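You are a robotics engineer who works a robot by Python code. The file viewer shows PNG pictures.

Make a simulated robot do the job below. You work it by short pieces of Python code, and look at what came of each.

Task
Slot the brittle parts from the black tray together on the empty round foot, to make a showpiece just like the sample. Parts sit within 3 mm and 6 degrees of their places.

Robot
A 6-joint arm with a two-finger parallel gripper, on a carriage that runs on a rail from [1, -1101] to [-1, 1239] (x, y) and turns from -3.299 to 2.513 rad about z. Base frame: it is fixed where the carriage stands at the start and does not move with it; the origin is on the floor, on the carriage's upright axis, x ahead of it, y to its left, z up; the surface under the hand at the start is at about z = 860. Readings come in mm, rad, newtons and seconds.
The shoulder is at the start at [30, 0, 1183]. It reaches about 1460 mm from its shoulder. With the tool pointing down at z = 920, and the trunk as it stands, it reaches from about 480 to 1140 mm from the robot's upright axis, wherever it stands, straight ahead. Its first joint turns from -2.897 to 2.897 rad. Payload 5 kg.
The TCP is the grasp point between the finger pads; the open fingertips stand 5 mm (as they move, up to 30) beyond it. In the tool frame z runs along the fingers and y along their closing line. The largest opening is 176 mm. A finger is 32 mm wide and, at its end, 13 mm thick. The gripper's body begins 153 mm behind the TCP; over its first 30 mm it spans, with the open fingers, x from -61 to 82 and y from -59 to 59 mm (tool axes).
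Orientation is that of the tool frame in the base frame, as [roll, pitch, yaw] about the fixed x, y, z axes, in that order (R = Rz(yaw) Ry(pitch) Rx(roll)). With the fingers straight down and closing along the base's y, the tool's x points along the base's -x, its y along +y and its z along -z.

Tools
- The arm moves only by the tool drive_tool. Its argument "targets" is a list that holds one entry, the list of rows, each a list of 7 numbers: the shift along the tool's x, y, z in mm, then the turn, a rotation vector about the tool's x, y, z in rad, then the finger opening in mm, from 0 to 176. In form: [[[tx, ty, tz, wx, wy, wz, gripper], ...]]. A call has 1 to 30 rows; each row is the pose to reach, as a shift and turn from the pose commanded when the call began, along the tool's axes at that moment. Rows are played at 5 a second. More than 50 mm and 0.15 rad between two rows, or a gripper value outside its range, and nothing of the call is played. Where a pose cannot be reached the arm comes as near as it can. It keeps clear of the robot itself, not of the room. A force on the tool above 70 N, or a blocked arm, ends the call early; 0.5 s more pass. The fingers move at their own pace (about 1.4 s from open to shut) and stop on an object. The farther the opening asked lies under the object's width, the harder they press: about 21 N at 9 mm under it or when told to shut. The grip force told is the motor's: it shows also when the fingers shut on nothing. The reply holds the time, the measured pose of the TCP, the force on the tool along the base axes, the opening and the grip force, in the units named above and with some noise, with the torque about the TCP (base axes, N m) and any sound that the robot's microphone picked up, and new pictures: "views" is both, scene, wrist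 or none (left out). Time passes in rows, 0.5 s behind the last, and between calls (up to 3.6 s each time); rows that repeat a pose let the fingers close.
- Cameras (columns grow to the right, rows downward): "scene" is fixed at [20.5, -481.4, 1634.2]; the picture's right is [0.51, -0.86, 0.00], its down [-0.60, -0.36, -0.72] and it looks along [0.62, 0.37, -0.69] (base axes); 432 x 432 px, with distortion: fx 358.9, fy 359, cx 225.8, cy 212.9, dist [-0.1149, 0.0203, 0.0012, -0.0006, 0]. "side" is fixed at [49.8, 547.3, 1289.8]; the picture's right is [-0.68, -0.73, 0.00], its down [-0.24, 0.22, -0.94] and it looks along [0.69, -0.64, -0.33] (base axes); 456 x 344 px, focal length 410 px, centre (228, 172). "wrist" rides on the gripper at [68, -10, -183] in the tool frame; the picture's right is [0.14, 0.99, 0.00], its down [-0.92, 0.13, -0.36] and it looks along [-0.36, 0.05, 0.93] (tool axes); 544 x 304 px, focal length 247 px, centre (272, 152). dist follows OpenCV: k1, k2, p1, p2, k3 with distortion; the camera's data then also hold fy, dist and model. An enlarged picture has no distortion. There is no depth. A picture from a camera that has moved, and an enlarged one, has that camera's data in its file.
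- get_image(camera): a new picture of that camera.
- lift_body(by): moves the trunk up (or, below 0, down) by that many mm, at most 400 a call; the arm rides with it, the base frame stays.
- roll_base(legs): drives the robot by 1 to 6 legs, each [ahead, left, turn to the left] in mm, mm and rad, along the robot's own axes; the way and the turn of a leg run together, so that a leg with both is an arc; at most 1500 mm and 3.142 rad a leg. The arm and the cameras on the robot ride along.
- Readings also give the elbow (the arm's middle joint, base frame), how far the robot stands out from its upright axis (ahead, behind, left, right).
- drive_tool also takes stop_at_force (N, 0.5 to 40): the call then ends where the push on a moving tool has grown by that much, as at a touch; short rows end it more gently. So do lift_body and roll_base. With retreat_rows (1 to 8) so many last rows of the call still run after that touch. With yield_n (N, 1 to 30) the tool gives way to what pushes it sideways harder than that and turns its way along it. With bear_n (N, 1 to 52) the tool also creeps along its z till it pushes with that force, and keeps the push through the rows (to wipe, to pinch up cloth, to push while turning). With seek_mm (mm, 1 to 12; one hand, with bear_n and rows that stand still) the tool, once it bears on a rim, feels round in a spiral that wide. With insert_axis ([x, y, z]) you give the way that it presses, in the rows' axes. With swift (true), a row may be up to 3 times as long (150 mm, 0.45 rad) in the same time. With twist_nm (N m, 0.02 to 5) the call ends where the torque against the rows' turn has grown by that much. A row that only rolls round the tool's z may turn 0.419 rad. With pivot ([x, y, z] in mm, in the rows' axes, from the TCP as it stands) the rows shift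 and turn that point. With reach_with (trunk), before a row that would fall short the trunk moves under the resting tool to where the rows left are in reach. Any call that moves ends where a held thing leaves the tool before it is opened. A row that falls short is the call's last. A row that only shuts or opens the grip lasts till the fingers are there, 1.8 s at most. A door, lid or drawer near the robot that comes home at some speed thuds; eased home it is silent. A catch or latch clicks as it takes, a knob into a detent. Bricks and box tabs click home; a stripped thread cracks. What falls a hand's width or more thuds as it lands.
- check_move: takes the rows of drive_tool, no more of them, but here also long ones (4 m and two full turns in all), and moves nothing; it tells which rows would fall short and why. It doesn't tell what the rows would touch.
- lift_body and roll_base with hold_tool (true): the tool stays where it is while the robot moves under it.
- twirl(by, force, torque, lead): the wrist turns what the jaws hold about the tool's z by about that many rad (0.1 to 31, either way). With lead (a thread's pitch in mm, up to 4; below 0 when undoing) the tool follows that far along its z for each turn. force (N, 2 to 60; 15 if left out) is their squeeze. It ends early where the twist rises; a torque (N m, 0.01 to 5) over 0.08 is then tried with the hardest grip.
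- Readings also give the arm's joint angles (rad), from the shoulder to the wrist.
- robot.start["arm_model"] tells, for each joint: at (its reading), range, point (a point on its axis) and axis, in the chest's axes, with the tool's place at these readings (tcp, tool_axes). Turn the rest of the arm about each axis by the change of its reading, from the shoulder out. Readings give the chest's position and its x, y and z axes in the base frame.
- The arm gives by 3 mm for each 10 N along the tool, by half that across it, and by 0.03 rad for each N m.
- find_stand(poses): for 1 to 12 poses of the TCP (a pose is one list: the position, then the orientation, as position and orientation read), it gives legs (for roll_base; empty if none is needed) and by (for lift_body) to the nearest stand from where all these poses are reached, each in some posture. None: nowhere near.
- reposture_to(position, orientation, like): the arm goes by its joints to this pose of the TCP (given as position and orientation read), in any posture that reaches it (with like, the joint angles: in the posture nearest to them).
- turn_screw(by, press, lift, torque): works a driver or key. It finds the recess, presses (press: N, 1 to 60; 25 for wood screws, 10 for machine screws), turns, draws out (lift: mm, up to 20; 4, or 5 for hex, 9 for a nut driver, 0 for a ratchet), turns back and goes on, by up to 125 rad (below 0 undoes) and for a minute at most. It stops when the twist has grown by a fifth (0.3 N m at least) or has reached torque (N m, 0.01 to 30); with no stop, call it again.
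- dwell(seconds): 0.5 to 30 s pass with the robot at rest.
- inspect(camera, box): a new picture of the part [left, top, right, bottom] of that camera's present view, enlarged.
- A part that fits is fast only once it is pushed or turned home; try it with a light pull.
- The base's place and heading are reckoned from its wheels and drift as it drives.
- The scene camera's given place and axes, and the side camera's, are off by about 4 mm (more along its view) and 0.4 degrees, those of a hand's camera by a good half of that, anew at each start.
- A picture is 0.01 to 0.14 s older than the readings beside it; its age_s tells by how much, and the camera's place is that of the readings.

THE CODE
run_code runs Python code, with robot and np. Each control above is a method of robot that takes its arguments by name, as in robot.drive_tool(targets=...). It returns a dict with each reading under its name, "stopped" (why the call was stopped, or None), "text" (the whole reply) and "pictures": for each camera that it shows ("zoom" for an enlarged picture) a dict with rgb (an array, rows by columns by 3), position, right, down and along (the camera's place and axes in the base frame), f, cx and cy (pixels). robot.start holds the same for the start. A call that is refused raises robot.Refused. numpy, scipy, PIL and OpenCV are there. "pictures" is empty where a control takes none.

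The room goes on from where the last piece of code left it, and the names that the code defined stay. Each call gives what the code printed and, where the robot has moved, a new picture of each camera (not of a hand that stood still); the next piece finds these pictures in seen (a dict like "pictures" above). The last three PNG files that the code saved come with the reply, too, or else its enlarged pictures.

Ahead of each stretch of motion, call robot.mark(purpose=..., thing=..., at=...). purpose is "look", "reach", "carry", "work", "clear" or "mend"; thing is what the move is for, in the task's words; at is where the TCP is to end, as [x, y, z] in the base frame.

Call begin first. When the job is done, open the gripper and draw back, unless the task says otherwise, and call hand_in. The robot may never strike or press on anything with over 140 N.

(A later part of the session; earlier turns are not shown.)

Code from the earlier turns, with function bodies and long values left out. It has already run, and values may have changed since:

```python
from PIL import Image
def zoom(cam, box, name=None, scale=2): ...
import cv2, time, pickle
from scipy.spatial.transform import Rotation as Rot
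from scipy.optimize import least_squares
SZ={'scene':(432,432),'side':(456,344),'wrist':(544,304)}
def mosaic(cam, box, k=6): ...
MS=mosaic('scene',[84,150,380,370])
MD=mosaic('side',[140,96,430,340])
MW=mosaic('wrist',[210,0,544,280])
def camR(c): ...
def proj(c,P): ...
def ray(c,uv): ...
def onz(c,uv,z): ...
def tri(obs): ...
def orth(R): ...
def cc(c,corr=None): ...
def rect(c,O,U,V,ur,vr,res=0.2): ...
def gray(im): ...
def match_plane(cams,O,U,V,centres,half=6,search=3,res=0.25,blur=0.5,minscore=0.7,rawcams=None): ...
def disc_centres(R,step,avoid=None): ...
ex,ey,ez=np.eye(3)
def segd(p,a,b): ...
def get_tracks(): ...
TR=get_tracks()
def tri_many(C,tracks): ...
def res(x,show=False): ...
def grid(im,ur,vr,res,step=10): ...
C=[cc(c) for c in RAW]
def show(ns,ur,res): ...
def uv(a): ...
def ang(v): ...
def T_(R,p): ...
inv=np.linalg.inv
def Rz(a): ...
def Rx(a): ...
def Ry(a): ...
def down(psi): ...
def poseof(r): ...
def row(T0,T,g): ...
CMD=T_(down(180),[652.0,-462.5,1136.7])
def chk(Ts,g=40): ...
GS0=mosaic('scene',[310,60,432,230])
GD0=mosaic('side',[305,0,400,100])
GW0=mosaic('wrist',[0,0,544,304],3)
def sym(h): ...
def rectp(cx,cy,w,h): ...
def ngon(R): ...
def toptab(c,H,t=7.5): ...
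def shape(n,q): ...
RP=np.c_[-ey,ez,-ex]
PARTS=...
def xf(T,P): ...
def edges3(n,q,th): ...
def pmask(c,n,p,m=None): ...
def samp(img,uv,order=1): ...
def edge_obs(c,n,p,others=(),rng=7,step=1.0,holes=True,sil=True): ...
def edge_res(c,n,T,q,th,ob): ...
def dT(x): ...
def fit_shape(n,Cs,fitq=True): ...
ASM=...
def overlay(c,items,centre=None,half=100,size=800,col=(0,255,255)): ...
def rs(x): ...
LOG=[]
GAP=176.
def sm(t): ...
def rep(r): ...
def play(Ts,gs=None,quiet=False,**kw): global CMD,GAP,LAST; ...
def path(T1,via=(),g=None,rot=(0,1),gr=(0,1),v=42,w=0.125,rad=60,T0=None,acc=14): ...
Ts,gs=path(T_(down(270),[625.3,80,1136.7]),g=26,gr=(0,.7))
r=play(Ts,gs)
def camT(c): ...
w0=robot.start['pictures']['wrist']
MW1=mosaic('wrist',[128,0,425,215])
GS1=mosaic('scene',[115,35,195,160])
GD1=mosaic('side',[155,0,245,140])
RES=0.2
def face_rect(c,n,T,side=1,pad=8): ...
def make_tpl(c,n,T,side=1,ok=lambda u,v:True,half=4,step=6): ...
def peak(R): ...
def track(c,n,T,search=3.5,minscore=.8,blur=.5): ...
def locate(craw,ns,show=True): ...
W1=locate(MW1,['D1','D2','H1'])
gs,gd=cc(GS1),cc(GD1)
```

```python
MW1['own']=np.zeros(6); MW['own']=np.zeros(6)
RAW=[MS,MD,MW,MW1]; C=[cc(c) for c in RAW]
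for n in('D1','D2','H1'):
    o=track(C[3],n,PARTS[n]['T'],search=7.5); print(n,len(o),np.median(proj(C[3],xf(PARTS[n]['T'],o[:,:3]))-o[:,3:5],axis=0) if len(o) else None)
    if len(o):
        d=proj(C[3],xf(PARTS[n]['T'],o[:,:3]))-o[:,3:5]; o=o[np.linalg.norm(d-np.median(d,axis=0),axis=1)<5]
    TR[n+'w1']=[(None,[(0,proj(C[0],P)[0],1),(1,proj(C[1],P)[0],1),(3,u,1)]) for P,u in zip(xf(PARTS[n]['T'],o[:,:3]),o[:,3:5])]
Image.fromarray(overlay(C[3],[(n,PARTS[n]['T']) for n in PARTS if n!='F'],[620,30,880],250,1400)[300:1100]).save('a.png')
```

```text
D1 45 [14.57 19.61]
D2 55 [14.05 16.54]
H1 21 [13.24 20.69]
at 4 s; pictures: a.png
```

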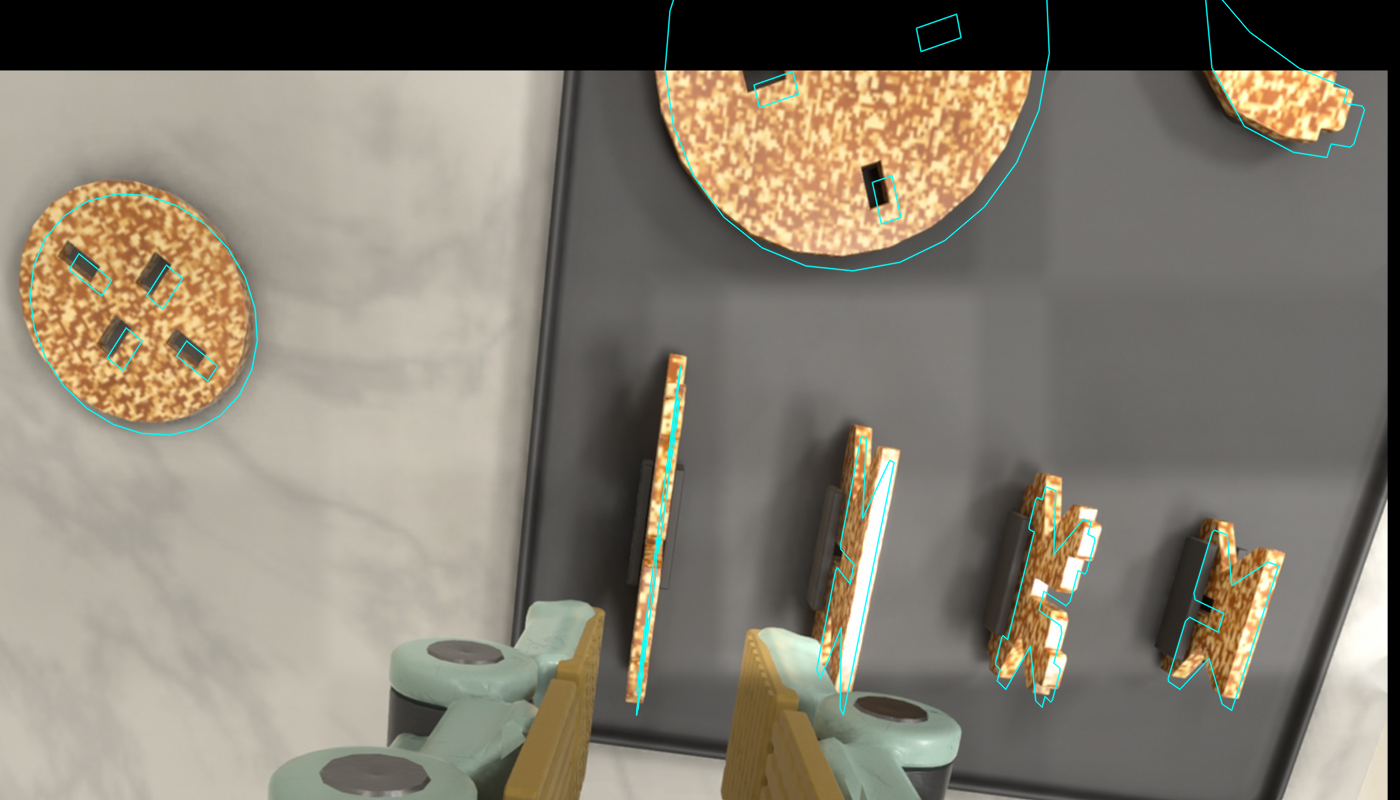

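```python
def locate(craw,ns,show=True,init=None,s0=7.5):
    craw['own']=np.zeros(6) if init is None else np.array(init,float); x0=craw['own'].copy()
    for it in range(3):
        c=cc(craw); ob=[]
        for n in ns:
            o=track(c,n,PARTS[n]['T'],search=s0 if it==0 else 1.2,minscore=.8 if it==0 else .88); ob.append(np.c_[xf(PARTS[n]['T'],o[:,:3]),o[:,3:]])
        cnt=[len(o) for o in ob]; ob=np.vstack(ob)
        def f(x):
            craw['own']=x; return np.r_[(proj(cc(craw),ob[:,:3])-ob[:,3:5]).ravel()/.15,(x-x0)/np.r_[3,3,3,.01,.01,.01]]
        s=least_squares(f,craw['own'],loss='cauchy' if it else 'soft_l1',f_scale=2,x_scale='jac'); craw['own']=s.x
    if show: print(craw['cam'],'own',s.x[:3],np.degrees(s.x[3:]),cnt,'med px',round(np.median(np.abs(s.fun))*.15,3),'sd',np.sqrt(np.diag(inv(s.jac.T@s.jac)))[:3])
    return cc(craw)
W1=locate(MW1,['D1','D2','H1'])
for n in('A1','B1','A2','B2'):
    o=edge_obs(W1,n,PARTS[n]); e=edge_res(W1,n,PARTS[n]['T'],PARTS[n]['q'],6,o); print(n,len(o),np.median(e),np.linalg.lstsq(np.c_[o[:,4:6],np.ones(len(o))],e,rcond=None)[0])
Image.fromarray(np.hstack([face_rect(W1,'B2',PARTS['B2']['T'],-1)[0],PARTS['B2']['tpl'][1]['im']])).resize((1560,700)).save('a.png')
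K={}
for nm,a,b in(('k1+y',(417.5,860),(1274,994)),('k2+y',(447,1021),(1150,810)),('k1-y',(564.5,760.5),(494,893)),('k2-y',(581,922.5),(609,738))):
    P,e=tri([(gs,np.array(a)/1.5),(W1,b)]); print(nm,xf(inv(CMD),P),e); K[nm]=P
print(xf(inv(CMD),W1['position']))
W0=cc(GW0); gs0,gd0=cc(GS0),cc(GD0); CMD0=T_(down(180),[652.0,-462.5,1136.7])
for nm,o in(('k2+y',[(gs0,(108,770)),(gd0,(172.5,436.5)),(W0,(1343,490))]),('k2-y',[(gs0,(770,984)),(gd0,(427.5,403.5)),(W0,(269,349))]),('k1+y',[(gs0,(132.5,648)),(gd0,(181,311))]),('tip+y+x',[(gs0,(135,880)),(W0,(1161,419))]),('tip-y+x',[(gs0,(660,1061)),(gd0,(394,503)),(W0,(468,323))])):
    P,e=tri(o); print(nm,xf(inv(CMD0),P),e)
print(xf(inv(CMD0),W0['position']))
for nm,o in(('tip-y+x',[(gs,np.array((559,1080))/1.5),(W1,(786,686))]),('tip-y-x',[(gd,np.array((312,1163))/1.5),(W1,(768,880))])):
    P,e=tri(o); print(nm,xf(inv(CMD),P),e)
```

```text
wrist own [4.58 5.24 0.85] [ 0.08 -0.12  0.03] [44, 55, 20] med px 0.087 sd [0.07 0.27 0.13]
A1 651 -0.15403409302234972 [-0.57 -0.52 -0.49]
B1 193 -0.2786364182829556 [-0.93 -1.07  0.09]
A2 218 -0.2036498263478262 [-0.31  0.6  -0.23]
B2 188 0.2848737984896106 [0.58 0.33 0.3 ]
k1+y [ 18.21  35.21 -71.72] [0.1 0.1]
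k2+y [ 18.67  33.93 -21.88] [0.07 0.07]
k1-y [ 18.25 -28.77 -71.67] [0.17 0.17]
k2-y [ 18.46 -27.55 -21.64] [0.05 0.05]
[  62.52   -5.   -183.2 ]
k2+y [ 21.35 106.   -45.46] [0.05 0.17 0.19]
k2-y [  21.48 -104.96  -45.29] [0.32 0.23 0.27]
k1+y [ 21.33 107.37 -95.29] [0.07 0.07]
tip+y+x [19.78 88.03 -2.29] [0.14 0.14]
tip-y+x [ 19.68 -87.6   -0.92] [0.23 0.4  0.45]
[  66.82   -8.07 -182.41]
tip-y+x [17.69 -9.82 21.81] [0.33 0.33]
tip-y-x [-13.25  -9.62  23.8 ] [1.22 1.22]
at 4 s; pictures: a.png
```

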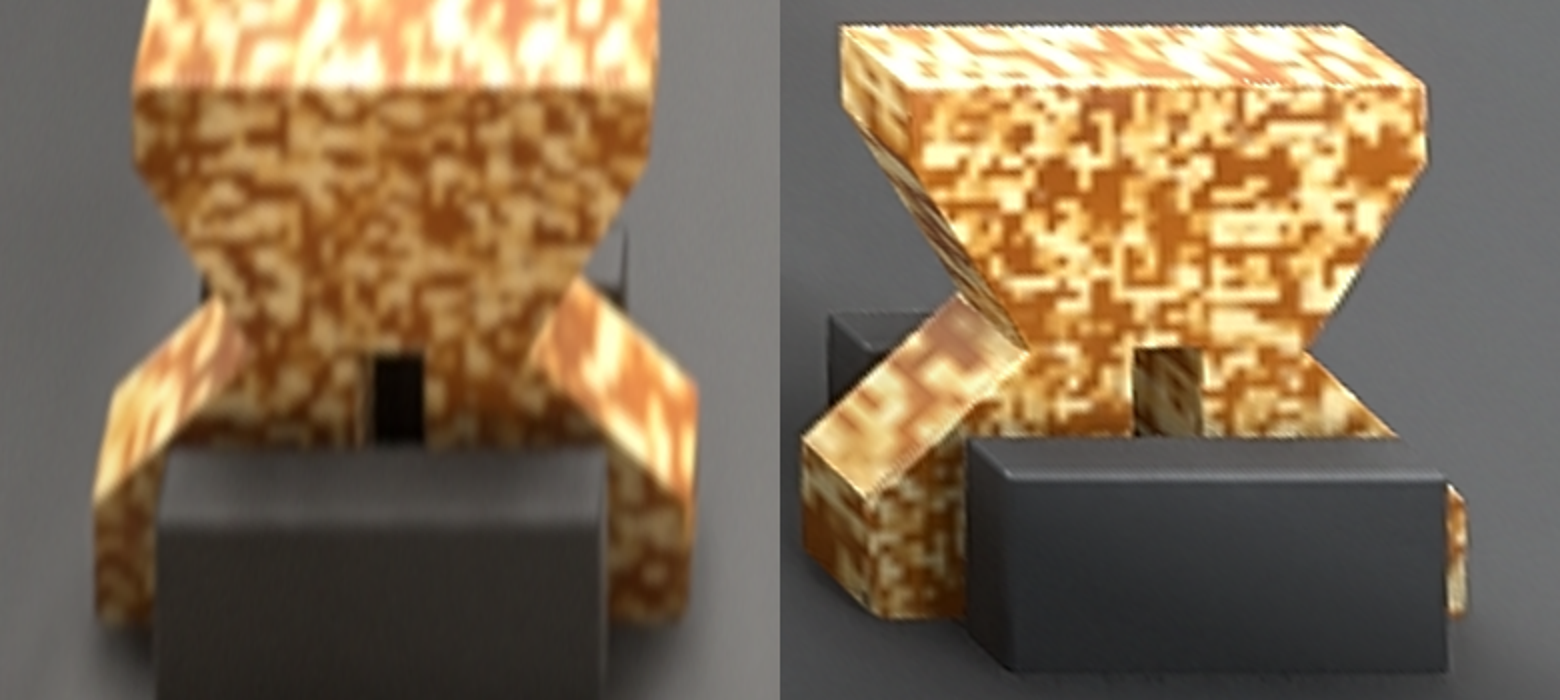

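```python
# tool frame in the wrist camera's frame, from the knuckles of both poses
k0=[tri([(gs0,(108,770)),(gd0,(172.5,436.5)),(W0,(1343,490))])[0],tri([(gs0,(770,984)),(gd0,(427.5,403.5)),(W0,(269,349))])[0],tri([(gs0,(132.5,648)),(gd0,(181,311))])[0]]
k0=xf(inv(camT(W0)),k0); k1=xf(inv(camT(W1)),[K[k] for k in('k2+y','k2-y','k1+y','k1-y')])
M0=inv(CMD@T_(Ry(.39),[2,3.2,-4]))@camT(W1)
def f(x):
    M=dT(x)@M0;a=xf(M,k0);b=xf(M,k1)
    return np.r_[a[:,0]-16.6,b[:,0]-16.6,a[0,1]+a[1,1],b[0,1]+b[1,1],b[2,1]+b[3,1],a[0,2]-a[1,2],b[0,2]-b[1,2],b[2,2]-b[3,2],x[2]]
s=least_squares(f,np.zeros(6)); MNT=dT(s.x)@M0; print(s.x[:3],np.degrees(s.x[3:]),s.fun,MNT[:3,3]); print(xf(MNT,k0),xf(MNT,k1))
def toolV(W): return camT(W)@inv(MNT)
def tipz(g): return TIP+np.sqrt(101.4**2-(g/2+19-40.5)**2)-101.04
TIP=28.
def draw_fingers(im,c,Tt,g,centre,half,size):
    u=proj(c,centre)[0]; d=(np.array(centre)-c['position'])@c['along']; s=size/2/(half*c['f']/d); z=tipz(g)
    for sg in(1,-1):
        B=np.array([[x,sg*(g/2+y),zz] for x in(-16,16) for y in(0,13) for zz in(z,z-38)]); q=((proj(c,xf(Tt,B))-u)*s+size/2-.5)*16
        for i in range(8):
            for b in(1,2,4):
                if not i&b: cv2.line(im,tuple(int(v) for v in q[i]),tuple(int(v) for v in q[i|b]),(255,0,255),1,cv2.LINE_AA,4)
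    return im
Tt=toolV(W1); cen=xf(Tt,[0,0,15])
Image.fromarray(np.hstack([draw_fingers(overlay(c,[],cen,40,600),c,Tt,26,cen,40,600) for c in(gs,gd,W1)])).save('a.png')
def pe(T,Tr): return np.r_[T[:3,3]-Tr[:3,3],np.degrees(Rot.from_matrix(T[:3,:3]@Tr[:3,:3].T).as_rotvec())]
print(pe(toolV(W0),CMD0),pe(Tt,CMD))
robot.mark(purpose='reach',thing='big plate with tabs',at=[625,80,1006])
r=robot.lift_body(by=-130); print(r['text']); CMD[2,3]-=130; LAST=r
```

```text
[-0.03 -0.04  0.  ] [-0.03 -0.11 -0.  ] [-0.19 -0.25 -0.11  0.2  -0.02  0.17  0.21  0.24 -0.13 -0.11  0.1  -0.26 -0.09  0.  ] [  62.05   -8.34 -178.66]
[[  16.41  105.6   -41.64]
 [  16.35 -105.36  -41.75]
 [  16.49  107.03  -91.47]] [[ 16.8   30.67 -17.75]
 [ 16.58 -30.8  -17.48]
 [ 16.77  31.94 -67.59]
 [ 16.81 -32.05 -67.5 ]]
[-5.12  0.44  3.65  0.07  0.11 -0.05] [-3.24 -2.03  4.   -0.5  -0.03 -0.  ]
clock: 6.2
position: [626.7, 78.8, 1007.1]
orientation: [3.141, -0.001, -1.572]
force: [0.2, -0.9, 0.2]
ft_torque: [0.02, 0.01, -0.02]
finger_gap: 25.6
grasp_force: 0.1
joint angles: [-0.133, 0.323, 0.0, 2.07, -0.002, 0.749, -1.436]
elbow: [277.3, 31.2, 1653.1]
trunk travel left (down, up): [-20.0, 330.0]
robot x, y, heading: [1.5, -3.0, 0.001]
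stands out: [689.0, 247.0, 1470.0, 1331.0]
chest position: [0.2, 0.7, 1053.3]
chest axes: [[1.0, 0.0, -0.0001], [0.0, 1.0, 0.0], [0.0001, 0.0, 1.0]]
at 6 s; pictures: scene, wrist, side, a.png
```

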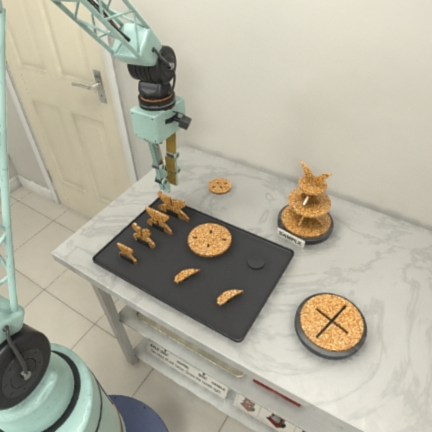

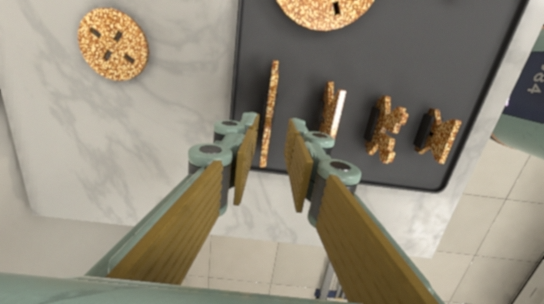

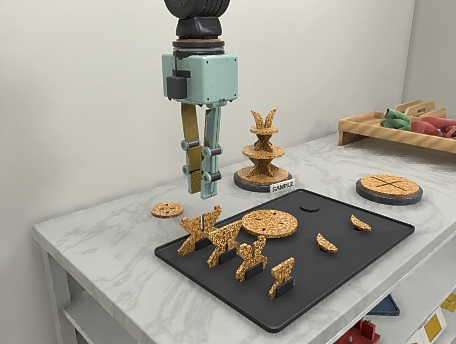

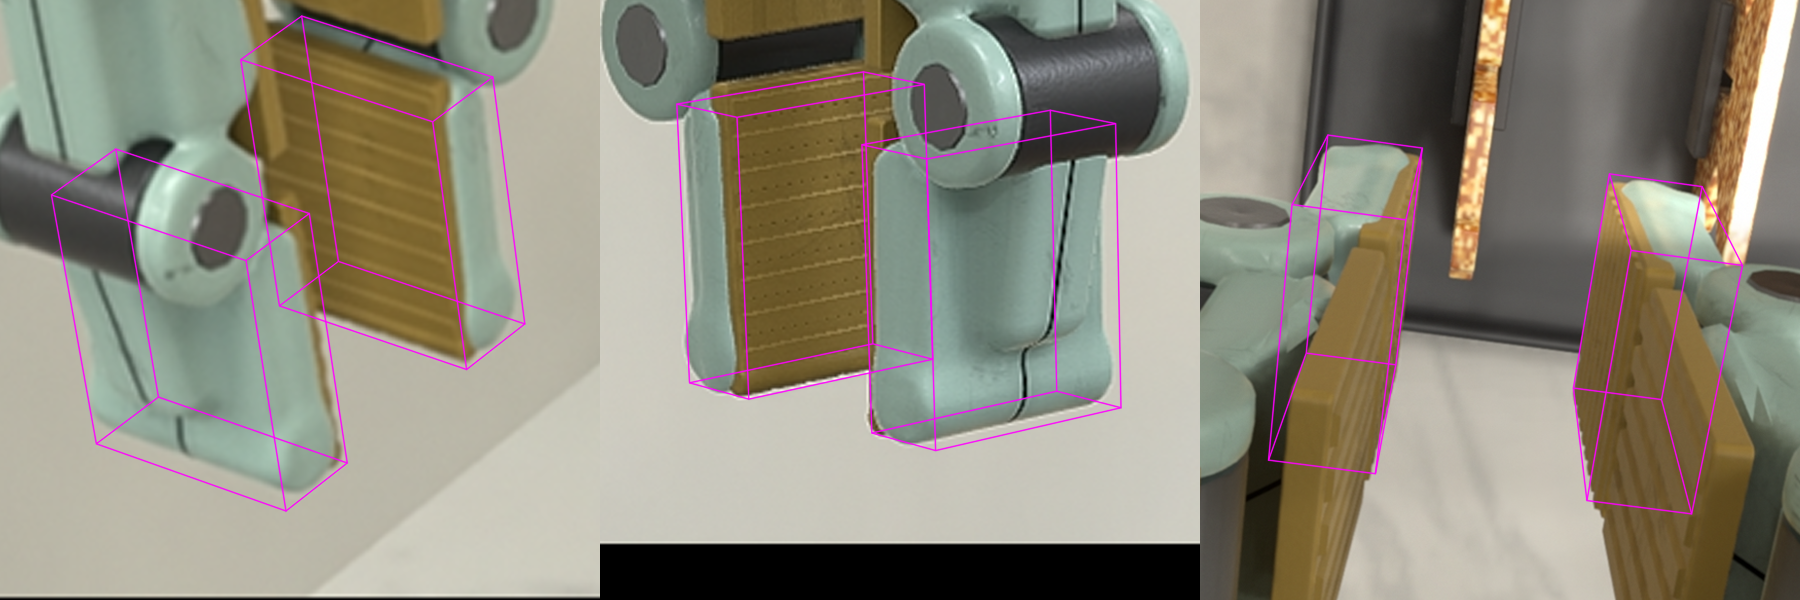

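```python
def setT(c,T):
    d=dict(c); d.update(position=T[:3,3].copy(),right=T[:3,0].copy(),down=T[:3,1].copy(),along=T[:3,2].copy()); return d
HE=[(camT(MW),camT(W0)),(camT(MW1),camT(W1))]
PIV=np.array([550,-200,1000.])
def B2V(T,x=None):
    x=HX if x is None else x; R=Rot.from_rotvec(x[3:6]).as_matrix()
    return T_(R@T[:3,:3],PIV+x[:3]+(1+x[6])*R@(T[:3,3]-PIV))
def fitHE(show=True):
    global HX
    def f(x): return np.concatenate([pe(B2V(a@dT(x[7:]),x),b)/np.r_[.5,.5,.5,.07,.07,.07] for a,b in HE]+[(x-np.r_[0,0,4,0,0,0,-.0034,np.zeros(6)])/np.r_[5,5,2,.001,.001,.004,.002,3,3,3,.005,.005,.005]])
    s=least_squares(f,np.zeros(13),x_scale='jac'); HX=s.x
    if show:
        print('HE',HX[:3],np.degrees(HX[3:6]),round(HX[6],4),HX[7:10],np.degrees(HX[10:]))
        for a,b in HE[-4:]: print('   ',pe(B2V(a@dT(HX[7:])),b))
fitHE()
def shot(cam,P,k=6,pad=4):
    if cam=='wrist':
        w=robot.get_image(camera='wrist')['pictures']['wrist']; c=setT(w,B2V(camT(w)@dT(HX[7:]))); u=proj(c,P)
    elif cam=='side': u=proj(dict(C[1],f=410,cx=228,cy=172),P)
    else:
        q=proj(dict(C[0],f=1,cx=0,cy=0),P); r2=(q**2).sum(1)[:,None]; u=q*(1-.1149*r2+.0203*r2**2)*358.9+[225.8,212.9]
    W,H=SZ[cam]; lo=np.clip(u.min(0)-pad,0,[W-10,H-10]); hi=np.clip(u.max(0)+pad,10,[W,H])
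    for i,t in enumerate((int(W/k),int(H/k))):
        if hi[i]-lo[i]<t: lo[i]=max(0,(hi[i]+lo[i]-t)/2); hi[i]=lo[i]+t
    return fin(mosaic(cam,[int(lo[0]),int(lo[1]),int(hi[0]),int(hi[1])],k))
def fin(m):
    if m['cam']!='wrist': return cc(m)
    m['TB']=camT(m); return setT(m,B2V(m['TB']@dT(HX[7:])))
def wlocate(w,ns,edges=(),s0=4,add=True):
    T0=camT(w);T=T0.copy()
    for it in range(3):
        c=setT(w,T); ob=[]
        for n in ns:
            o=track(c,n,PARTS[n]['T'],search=s0 if it==0 else 1.2,minscore=.8 if it==0 else .88); ob.append(np.c_[xf(PARTS[n]['T'],o[:,:3]),o[:,3:]])
        eo=[edge_obs(c,n,PARTS[n],[o for o in PARTS if o!=n],rng=4) for n in edges] if it else []
        cnt=[len(o) for o in ob+eo]; ob=np.vstack(ob)
        def f(x):
            c=setT(w,T0@dT(x)); return np.concatenate([(proj(c,ob[:,:3])-ob[:,3:5]).ravel()/.2,x/np.r_[2,2,2,.005,.005,.005]]+[edge_res(c,n,PARTS[n]['T'],PARTS[n]['q'],PARTS[n]['th'],o)/1.5 for n,o in zip(edges,eo)])
        s=least_squares(f,np.zeros(6) if it==0 else s.x,loss='cauchy' if it else 'soft_l1',f_scale=2,x_scale='jac'); T=T0@dT(s.x)
    c=setT(w,T); print('wrist vs reckoned',pe(toolV(c),toolV(w)),cnt,'med px',round(np.median(np.abs(s.fun[:2*len(ob)]))*.2,3)); print(' toolV-CMD',pe(toolV(c),CMD))
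    if add: HE.append((w['TB'],T)); fitHE(False)
    return c
W2=wlocate(fin(mosaic('wrist',[72,0,470,175])),['D1','D2'],['A1','A2','B2']); fitHE()
print('A1 in tool',xf(inv(toolV(W2)),xf(PARTS['A1']['T'],[[0,69.5,0],[50,69.5,0],[0,0,0]])))
```

```text
HE [-5.07  0.12  3.07] [ 0.03 -0.04  0.07] -0.0029 [-1.01  5.2   4.25] [ 0.21 -0.03  0.16]
    [-0.06  0.12  0.43 -0.02  0.02 -0.03]
    [ 0.11 -0.12 -0.37  0.04  0.02  0.04]
wrist vs reckoned [-0.27 -0.92  1.03  0.09  0.06  0.06] [11, 55, 492, 238, 189] med px 0.112
 toolV-CMD [-3.07 -2.09  4.86 -0.13  0.01 -0.09]
HE [-5.04 -0.12  3.22] [ 0.04 -0.02  0.08] -0.0039 [-1.01  5.26  3.79] [ 0.18 -0.03  0.15]
    [-0.06  0.11  0.65 -0.01  0.01 -0.01]
    [ 0.12 -0.72 -0.09  0.07  0.04  0.06]
    [-0.01  0.61 -0.51 -0.05 -0.04 -0.04]
A1 in tool [[ -2.16  -3.05  73.19]
 [ 47.84  -3.24  73.31]
 [ -2.32  -3.06 142.69]]
at 6 s; pictures: 182_zoom.png, 183_zoom.png, 184_zoom.png
```

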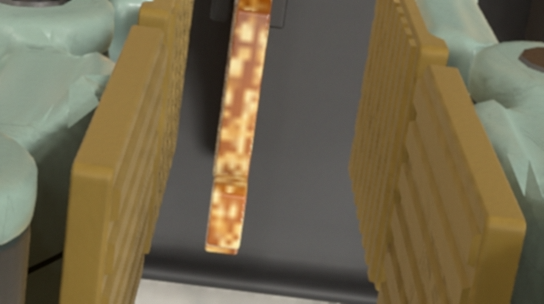

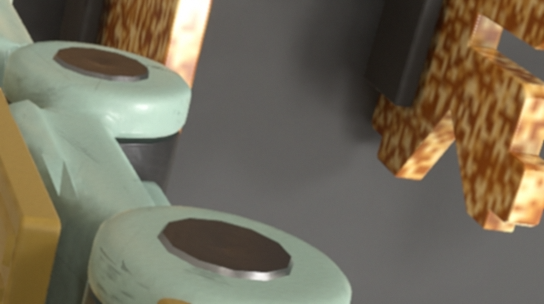

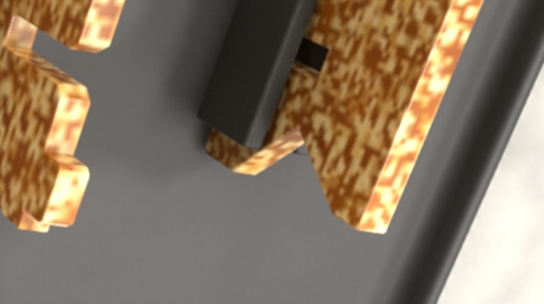

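```python
def tiny(): Image.new('RGB',(8,8)).save('t.png')
OFF=pe(toolV(W2),CMD)
def toCMD(TV,off=None):
    o=OFF if off is None else off
    return T_(Rot.from_rotvec(-np.radians(o[3:])).as_matrix()@TV[:3,:3],TV[:3,3]-o[:3])
def up(T,d): T=T.copy(); T[2,3]+=d; return T
RG=RP.T@down(270)
GR={'A1':T_(RG,[0,74.5,0])}
Tg=toCMD(PARTS['A1']['T']@GR['A1'])
robot.mark(purpose='reach',thing='big plate with tabs',at=Tg[:3,3].tolist())
r=play(*path(Tg,v=22,acc=8,g=18))
W3=wlocate(fin(mosaic('wrist',[20,0,520,175])),['D1','D2'],['A1','A2','B2'])
print('A1 in tool',xf(inv(toolV(W3)),xf(PARTS['A1']['T'],[[0,69.5,0],[50,69.5,0],[0,0,0]])))
cen=xf(PARTS['A1']['T'],[20,50,0])
Image.fromarray(draw_fingers(overlay(W3,[('A1',PARTS['A1']['T'])],cen,60,700),W3,toolV(W3),18,cen,60,700)).save('a.png')
```

```text
{'clock': 7.9, 'position': [629.1, 78.8, 940.8], 'orientation': [3.141, 0.002, -1.571], 'force': [-1.0, 0.0, 0.3], 'ft_torque': [0.02, -0.01, -0.04], 'finger_gap': 19.5, 'grasp_force': 0.1, 'stopped': None} []
  err [ 0.76 -3.19  2.3 ] [-0.02  0.04 -0.23]
wrist vs reckoned [-0.21 -0.15 -1.59  0.13  0.03 -0.  ] [1, 52, 204, 186, 135] med px 0.11
 toolV-CMD [-3.08 -3.8   5.84 -0.11  0.06 -0.3 ]
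A1 in tool [[-1.7  -0.01  5.98]
 [48.3  -0.19  5.96]
 [-1.67 -0.07 75.48]]
at 8 s; pictures: scene, wrist, side, a.png
```

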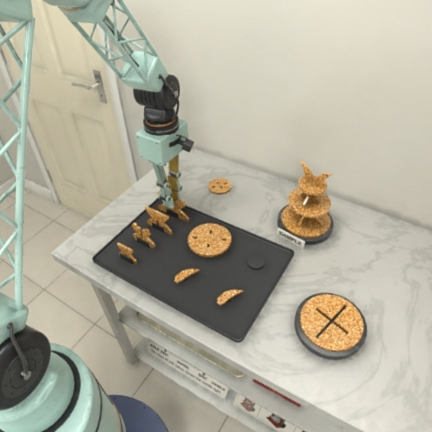

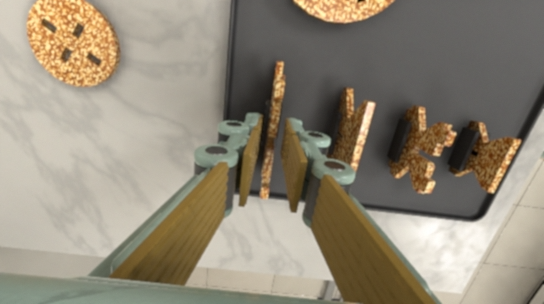

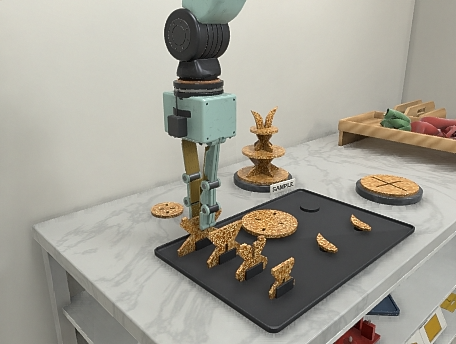

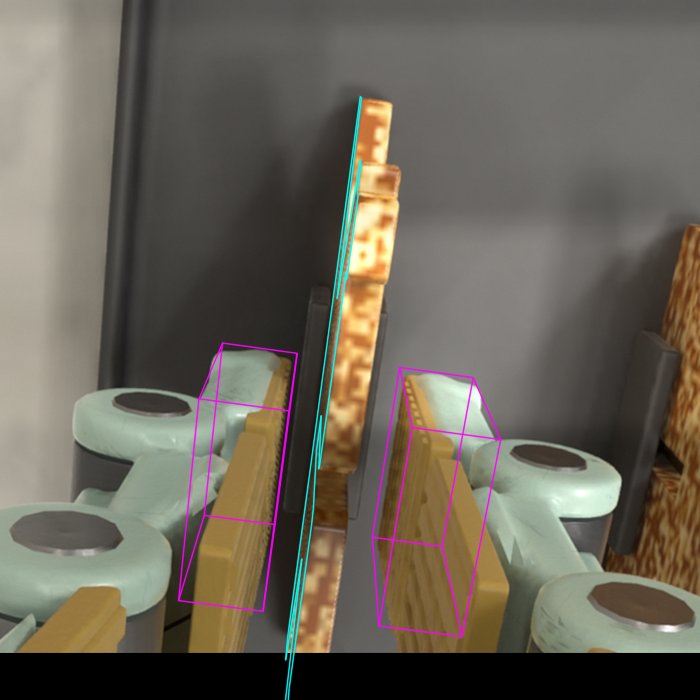

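```python
OFF=pe(toolV(W3),CMD)
r=play([CMD],1.0); print(r['text'])
```

```text
{'clock': 8.6, 'position': [629.0, 78.8, 940.6], 'orientation': [3.141, 0.002, -1.571], 'force': [0.6, 0.6, -0.1], 'ft_torque': [0.0, 0.01, -0.02], 'finger_gap': 6.0, 'grasp_force': 19.9, 'stopped': None} []
  err [ 0.66 -3.19  2.1 ] [-0.02  0.04 -0.23]
clock: 8.6
position: [629.0, 78.8, 940.6]
orientation: [3.141, 0.002, -1.571]
force: [0.6, 0.6, -0.1]
mean force: [0.02, 0.29, 0.07]
ft_torque: [0.0, 0.01, -0.02]
finger_gap: 6.0
grasp_force: 19.9
joint angles: [-0.131, 0.405, 0.0, 2.124, 0.003, 0.613, -1.443]
elbow: [325.8, 39.3, 1628.9]
joints allow a turn about the tool's z of: [4.363, -1.571]
trunk travel left (down, up): [-20.0, 330.0]
robot x, y, heading: [1.5, -3.0, 0.001]
stands out: [692.0, 247.0, 1470.0, 1331.0]
chest position: [0.1, 0.7, 1053.2]
chest axes: [[1.0, 0.0, 0.0], [0.0, 1.0, 0.0], [0.0, 0.0, 1.0]]
at 9 s; pictures: scene, wrist, side
```

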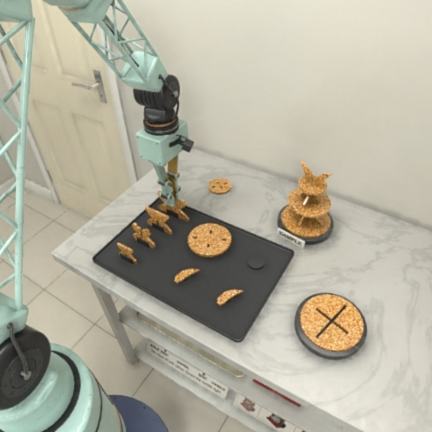

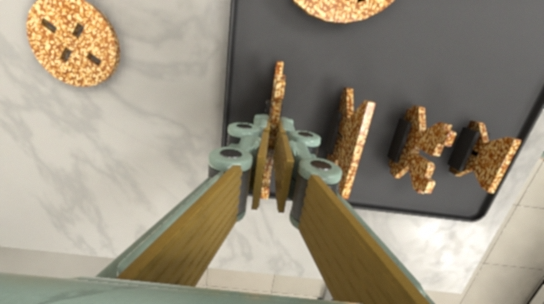

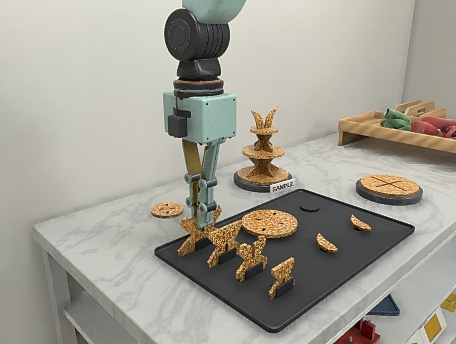

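```python
HELD=inv(toolV(W3))@PARTS['A1']['T']   # part in tool
TF=PARTS['F']['T']
Tv=up(TF@ASM['A1']@T_(Ry(180),[0,0,0]),8+7)@inv(HELD); print(Tv[:3,:3],Tv[:3,3])
OFF_TRAY=OFF.copy(); OFF=np.array([-4.3,0.2,4.5,0,0,0])
Th=toCMD(Tv)
robot.mark(purpose='carry',thing='big plate with tabs',at=Th[:3,3].tolist())
pre=[up(CMD,d) for d in(2,7,15,26)]
Ts,gs=path(Th,via=[CMD[:3,3]+[0,0,80],Th[:3,3]+[0,0,45]],T0=pre[-1],rot=(.2,.88),rad=45,acc=10)
r=play(pre+Ts); print(len(pre+Ts),r['joint angles'])
def corners(n,T,m=3):
    L=shape(n,PARTS[n]['q'])[0]; return xf(T,np.vstack([np.c_[L,np.full(len(L),z)] for z in(-m,m)]))
def shots(P,Pw=None): return [shot('scene',P),shot('side',P),shot('wrist',P if Pw is None else Pw)]
S=shots(np.vstack([corners('F',TF),corners('A1',Tv@HELD)]))
S[2]=wlocate(S[2],['F'])
Tp=toolV(S[2])@HELD
def view(S,items,cen,half=75,size=640,name='a.png'): Image.fromarray(np.hstack([overlay(c,items,cen,half,size) for c in S])).save(name)
view(S,[('A1',Tp),('F',TF)],TF[:3,3]+[0,0,30])
```

```text
[[-0.96  0.27  0.  ]
 [ 0.27  0.96  0.  ]
 [-0.    0.   -1.  ]] [ 503.27 -469.42  974.81]
{'clock': 14.9, 'position': [509.5, -472.0, 973.4], 'orientation': [3.139, 0.001, 2.865], 'force': [-0.7, -0.2, -0.1], 'ft_torque': [-0.05, 0.02, -0.02], 'finger_gap': 6.0, 'grasp_force': 19.5, 'stopped': None} []
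  err [ 1.93 -2.38  3.09] [ 0.09 -0.06  0.08]
29 [0.778, 0.443, 0.0, 1.951, 0.003, 0.747, -0.504]
wrist vs reckoned [ 0.35  0.98 -0.01  0.08  0.13  0.13] [61] med px 0.099
 toolV-CMD [-3.33  0.1   5.97  0.15  0.18  0.01]
at 15 s; pictures: scene, wrist, side, a.png
```

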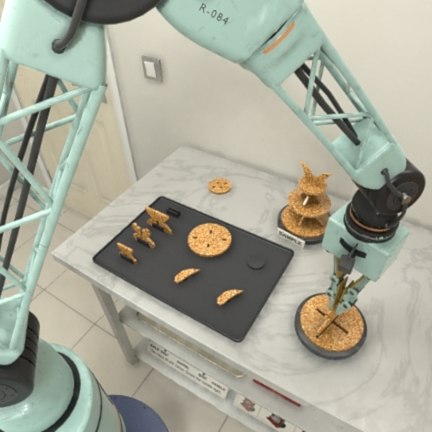

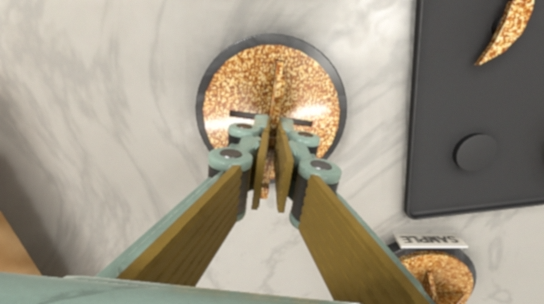

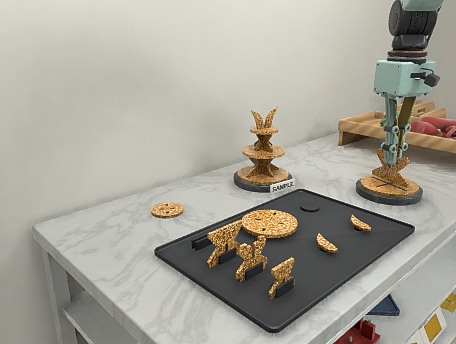

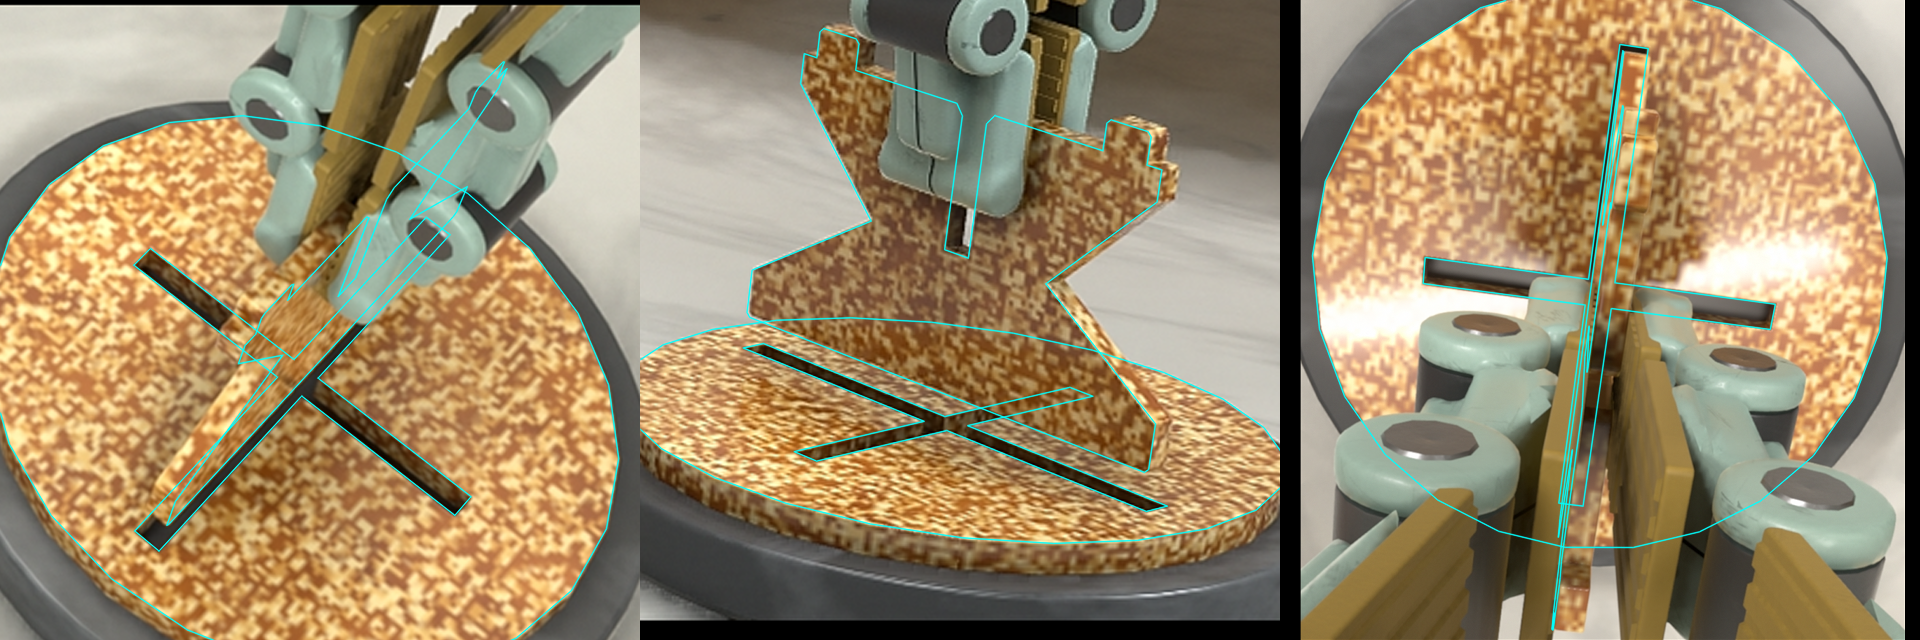

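```python
def inpoly(Ls,P):
    ins=np.zeros(len(P),bool)
    for L in Ls:
        a=L[None];b=np.roll(L,-1,0)[None];x=P[:,:1];y=P[:,1:2]
        with np.errstate(all='ignore'): cr=((a[...,1]>y)!=(b[...,1]>y))&(x<(b[...,0]-a[...,0])*(y-a[...,1])/(b[...,1]-a[...,1])+a[...,0])
        ins^=cr.sum(1)%2==1
    return ins
def blocked(n,T,Pw,eye):
    p=PARTS[n]; P=xf(inv(T),Pw); e=xf(inv(T),eye); d=e-P; d/=np.linalg.norm(d,axis=1)[:,None]; out=np.zeros(len(P),bool); Ls=shape(n,p['q'])
    for z in np.linspace(-p['th']/2+.05,p['th']/2-.05,9):
        t=(z-P[:,2])/(d[:,2]+1e-9); out|=(t>.05)&inpoly(Ls,P+t[:,None]*d)
    for t in(2,5,10,15,20,30,45):
        Q=P+t*d; out|=(np.abs(Q[:,2])<p['th']/2)&inpoly(Ls,Q)
    return out
def patches(n):
    p=PARTS[n]; Ls=shape(n,p['q']); L=Ls[0]; th=p['th']; out=[]; st={'F':9,'D1':8,'D2':6,'H1':3,'H2':3}.get(n,5)
    g=np.array([(a,b) for a in np.arange(L[:,0].min(),L[:,0].max(),st) for b in np.arange(L[:,1].min(),L[:,1].max(),st)]); ok=np.ones(len(g),bool)
    for a in(-4.7,0,4.7):
        for b in(-4.7,0,4.7): ok&=inpoly(Ls,g+[a,b])
    for sd in(1,-1): out+=[dict(c=np.r_[q,sd*th/2],u=ex,v=ey,n=sd*ez,hu=4,hv=4) for q in g[ok]]
    for a,b in zip(L,np.roll(L,-1,0)):
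        l=np.linalg.norm(b-a)
        if l<9.5: continue
        e=(b-a)/l; nn=np.array([e[1],-e[0]]); nn*=-1 if inpoly([L],((a+b)/2+.2*nn)[None])[0] else 1
        k=max(1,int((l-9.4)/5)+1)
        for t in(np.linspace(4.7,l-4.7,k) if k>1 else [l/2]): out.append(dict(c=np.r_[a+t*e,0],u=np.r_[e,0],v=ez,n=np.r_[nn,0],hu=4,hv=th/2-.8))
    return out
def grab(c,T,q,m):
    if 'g' not in c: c['g']=gray(c['rgb'])
    nu,nv=int(round((q['hu']+m)/RES)),int(round((q['hv']+m)/RES))
    a,b=np.meshgrid((np.arange(-nu,nu)+.5)*RES,(np.arange(-nv,nv)+.5)*RES)
    u=proj(c,xf(T,q['c']+a.reshape(-1,1)*q['u']+b.reshape(-1,1)*q['v'])).reshape(a.shape+(2,)).astype(np.float32)-.5
    return cv2.remap(c['g'],u[...,0],u[...,1],cv2.INTER_CUBIC)
def finger_block(Tt,g,Pw,eye):
    P=xf(inv(Tt),Pw); d=xf(inv(Tt),eye)-P; out=np.zeros(len(P),bool); z=tipz(g)
    for sg in(1,-1):
        for lo,hi in(([-16.5,g/2,z-36],[16.5,g/2+15,z]),([-17,g/2,-150],[17,g/2+31,z-34])):
            lo=np.array(lo)*[1,sg,1];hi=np.array(hi)*[1,sg,1]; t1=(lo-P)/(d+1e-9);t2=(hi-P)/(d+1e-9)
            a=np.minimum(t1,t2).max(1);b=np.maximum(t1,t2).min(1); out|=(b>np.maximum(a,0))&(a<1)
    return out
def visible(c,n,T,hand=None,others=None):
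    Q=PARTS[n]['pat']; Cn=xf(T,[q['c'] for q in Q]); N=np.array([q['n'] for q in Q])@T[:3,:3].T; v=c['position']-Cn; D=np.linalg.norm(v,axis=1); cs=(v*N).sum(1)/D
    P=xf(T,[q['c']+.15*q['n']+a*q['hu']*q['u']+b*q['hv']*q['v'] for q in Q for a,b in((1,1),(1,-1),(-1,1),(-1,-1))])
    u=proj(c,P); bl=(u.min(1)<2)|(u[:,0]>c['rgb'].shape[1]-2)|(u[:,1]>c['rgb'].shape[0]-2)|blocked(n,T,P,c['position'])
    for o in (PARTS if others is None else others):
        if o!=n: bl|=blocked(o,PARTS[o]['T'],P,c['position'])
    if hand is not None: bl|=finger_block(*hand,P,c['position'])
    return np.where(bl.reshape(-1,4).any(1)|(cs<.17),0,cs*c['f']/D)
def learn(c,n,T=None,hand=None,ok=None,gain=1.25):
    p=PARTS[n]; T=p['T'] if T is None else T; k=0
    for q,w in zip(p['pat'],visible(c,n,T,hand)):
        if w>q.get('w',0)*gain and (ok is None or ok(q)):
            g=grab(c,T,q,0)
            if g.min()>2 and g.std()>5: q['w']=w;q['g']=g;k+=1
    return k
for n in PARTS:
    PARTS[n]['pat']=patches(n); PARTS[n]['T0']=PARTS[n]['T'].copy()
    ok=(lambda q,n=n: q['c'][1]>(16 if n=='A2' else 23.5) or abs(q['c'][0])>(33 if q['n'][2] else 24)) if n in('A1','B1','A2','B2') else None
    print(n,len(PARTS[n]['pat']),[learn(c,n,hand=h,ok=ok) for c,h in((C[0],None),(C[1],None),(W0,(toolV(W0),176)),(W2,(toolV(W2),26)),(W3,(toolV(W3),19.5)))[:(3 if n in('F','D1','D2','H1','H2') else 5)]])
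def match(c,n,T,search,hand=None,minscore=.85):
    out=[]
    for q,w in zip(PARTS[n]['pat'],visible(c,n,T,hand)):
        if w==0 or 'g' not in q: continue
        S_=grab(c,T,q,search); sr=(S_.shape[0]-q['g'].shape[0])//2
        if S_[sr:-sr,sr:-sr].min()<2: continue
        b=max(.35,.45/min(w,q['w']))/RES
        k=peak(cv2.matchTemplate(cv2.GaussianBlur(S_,(0,0),b),cv2.GaussianBlur(q['g'],(0,0),b),cv2.TM_CCOEFF_NORMED))
        if k is None or k[2]<minscore: continue
        out.append(np.r_[q['c'],proj(c,xf(T,q['c']+(k[0]-sr)*RES*q['u']+(k[1]-sr)*RES*q['v']))[0],k[2]])
    return np.array(out).reshape(-1,6)
def solve(S,free,fixed=('F',),gap=None,s0=3,sig=(1.5,.03),show=True):
    """free: {name: guess}; the wrist camera (if any) is solved too. Updates PARTS and S."""
    ns=list(free); iw=[i for i,c in enumerate(S) if c['cam']=='wrist']; x=np.zeros(6*len(ns)+6)
    for c in S: c.setdefault('g',gray(c['rgb']))
    def un(x): return [setT(c,camT(c)@dT(x[-6:])) if i in iw else c for i,c in enumerate(S)],{**{n:PARTS[n]['T'] for n in fixed},**{n:free[n]@dT(x[6*i:6*i+6]) for i,n in enumerate(ns)}}
    pri=np.r_[np.tile(np.repeat(sig,3),len(ns)),2,2,2,.005,.005,.005]
    for it in range(3):
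        Cs,Tn=un(x); hand=(toolV(Cs[iw[0]]),gap) if iw and gap else None
        for n in ns: PARTS[n]['T']=Tn[n]
        ob=[(i,n,match(c,n,Tn[n],(s0,1.6,1)[it],hand)) for i,c in enumerate(Cs) for n in Tn if n in ns or i in iw]; ob=[o for o in ob if len(o[2])]
        def f(x):
            Cs,Tn=un(x); return np.concatenate([(proj(Cs[i],xf(Tn[n],o[:,:3]))-o[:,3:5]).ravel()/(.4 if i in iw else .2) for i,n,o in ob]+[x/pri])
        s=least_squares(f,x,loss='cauchy' if it else 'soft_l1',f_scale=2,x_scale='jac'); x=s.x
    Cs,Tn=un(x); S[:]=Cs
    for n in ns: PARTS[n]['T']=Tn[n]
    if show: print(' '.join('%s/%s:%d(%.2f)'%(Cs[i]['cam'],n,len(o),np.median(np.linalg.norm(proj(Cs[i],xf(Tn[n],o[:,:3]))-o[:,3:5],axis=1))) for i,n,o in ob))
    return Tn
def inF(T,Tr): return pe(inv(PARTS['F']['T'])@T,inv(PARTS['F']['T'])@Tr)
ASM['A1']=ASM['A1']@T_(Ry(180),[0,0,0])
for sub in(S[:2],S):
    Tn=solve(sub,{'A1':Tp},gap=6); print('A1 vs place',inF(Tn['A1'],TF@ASM['A1']))
print('pred',inF(Tp,TF@ASM['A1']),pe(toolV(S[2]),CMD))
```

```text
A1 366 [123, 94, 0, 16, 9]
B1 263 [85, 69, 0, 37, 41]
A2 143 [41, 37, 0, 34, 24]
B2 113 [33, 29, 0, 31, 18]
D1 312 [150, 12, 8]
D2 160 [78, 8, 0]
F 302 [143, 16, 0]
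H1 91 [45, 7, 0]
H2 89 [44, 6, 0]
scene/A1:9(0.21) side/A1:76(0.10)
A1 vs place [ 0.73 -0.12 16.77 -0.3   0.04 -0.02]
scene/A1:9(0.21) side/A1:67(0.10) wrist/F:56(0.19) wrist/A1:4(0.27)
A1 vs place [ 0.72 -0.11 16.77 -0.29  0.04 -0.02]
pred [ 0.68  0.29 16.46  0.09  0.21  0.01] [-3.51  0.02  5.98  0.2   0.05  0.02]
at 15 s; pictures: none, as the robot has not moved
```

```python
def aim(n,Tgoal,rot=True):
    """commanded tool pose that takes the held part from its measured pose to Tgoal"""
    global OFF,HELD
    Tt=toolV(S[2]); OFF=pe(Tt,CMD); HELD=inv(Tt)@PARTS[n]['T']
    if not rot: Tgoal=T_(PARTS[n]['T'][:3,:3],Tgoal[:3,3])
    return toCMD(Tgoal@inv(HELD))
def toV(Tc): return toCMD(Tc,-OFF)
def line(T1,n,T0=None):
    T0=CMD if T0 is None else T0; rv=Rot.from_matrix(T1[:3,:3]@T0[:3,:3].T).as_rotvec()
    return [T_(Rot.from_rotvec(rv*t).as_matrix()@T0[:3,:3],T0[:3,3]+t*(T1[:3,3]-T0[:3,3])) for t in np.arange(1,n+1)/n]
def look(n,also=(),fixed=('F',),gap=6,s0=3):
    global S
    g=toV(CMD)@HELD; P=np.vstack([corners(n,g)]+[corners(k,PARTS[k]['T']) for k in also])
    S=shots(P,np.vstack([P,corners('F',PARTS['F']['T'])])); tiny()
    Tn=solve(S,{n:g,**{k:PARTS[k]['T'] for k in also}},fixed,gap,s0)
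    for k in(n,)+tuple(also): print(k,'vs place',inF(Tn[k],PARTS['F']['T']@ASM[k]))
    print('moved vs expected',inF(Tn[n],g),' slip',pe(inv(toolV(S[2]))@Tn[n],HELD),' off',pe(toolV(S[2]),CMD))
T1=aim('A1',up(TF@ASM['A1'],9.7),rot=False)
r=play(line(T1,3)); look('A1')
```

```text
{'clock': 16.0, 'position': [508.7, -471.1, 963.2], 'orientation': [3.137, 0.0, 2.865], 'force': [-0.1, -0.7, -0.7], 'ft_torque': [-0.02, -0.01, 0.01], 'finger_gap': 6.0, 'grasp_force': 19.8, 'stopped': None} []
  err [ 1.78 -1.78 -0.04] [ 0.21 -0.04  0.08]
scene/A1:8(0.15) side/A1:67(0.09) wrist/F:55(0.22) wrist/A1:4(0.26)
A1 vs place [ 0.27  0.02  7.52 -0.25  0.17 -0.01]
moved vs expected [ 0.27  0.02 -2.18  0.05  0.12  0.01]  slip [ 0.01  0.08 -0.   -0.06  0.01  0.01]  off [-3.11 -0.14  3.81  0.22  0.17  0.04]
at 16 s; pictures: scene, wrist, side, t.png
```

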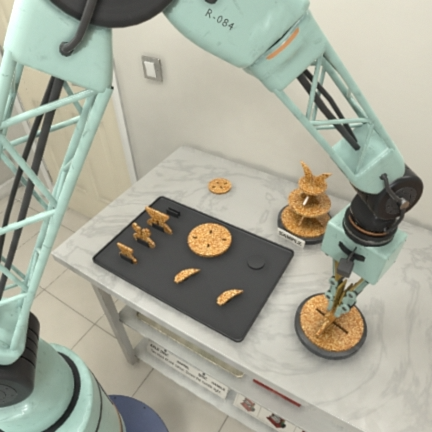

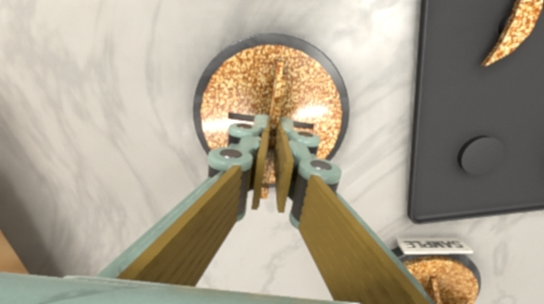

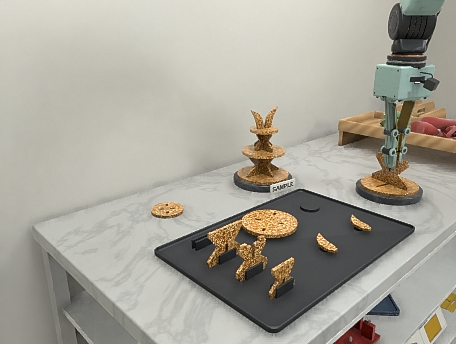

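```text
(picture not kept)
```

```python
T1=aim('A1',up(TF@ASM['A1'],-0.8),rot=False)
r=play(line(T1,8),stop_at_force=4); look('A1')
```

```text
clock: 18.3
position: [507.2, -471.4, 955.2]
orientation: [3.137, 0.001, 2.865]
force: [-0.7, -0.1, 0.5]
ft_torque: [-0.08, -0.04, -0.02]
finger_gap: 6.0
grasp_force: 19.4
joint angles: [0.78, 0.459, 0.0, 1.967, 0.005, 0.716, -0.506]
elbow: [264.0, -233.2, 1615.9]
joints allow a turn about the tool's z of: [3.491, -2.443]
trunk travel left (down, up): [-20.0, 330.0]
robot x, y, heading: [1.5, -3.0, 0.001]
stands out: [579.0, 247.0, 1470.0, 1331.0]
chest position: [0.1, 0.7, 1053.1]
chest axes: [[1.0, 0.0, 0.0], [0.0, 1.0, 0.0], [0.0, 0.0, 1.0]]
stopped in row 8: the force on the tool changed by as much as was asked; the commanded pose now lies on the row's line, as far along as the tool got
scene/A1:8(0.16) side/A1:51(0.10) wrist/F:52(0.21) wrist/A1:4(0.18)
A1 vs place [-0.16  0.07  0.27 -0.23  0.01 -0.04]
moved vs expected [-1.31  1.69  0.79 -0.2  -0.12 -0.11]  slip [ 0.02 -0.01 -0.01 -0.    0.02  0.03]  off [-4.    2.16  4.59 -0.01  0.09 -0.05]
at 18 s; pictures: scene, wrist, side, t.png
```

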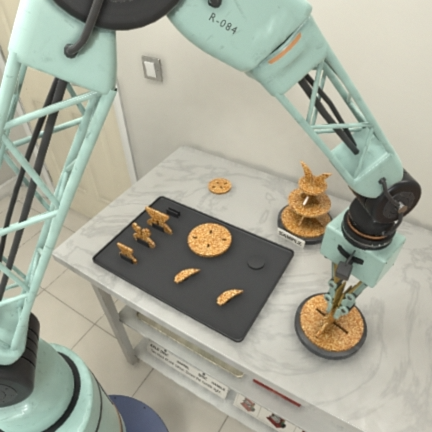

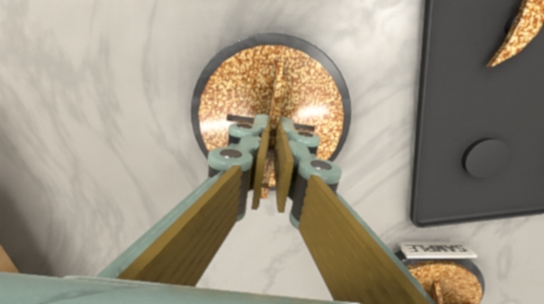

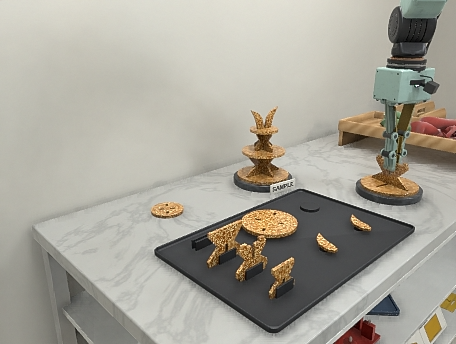

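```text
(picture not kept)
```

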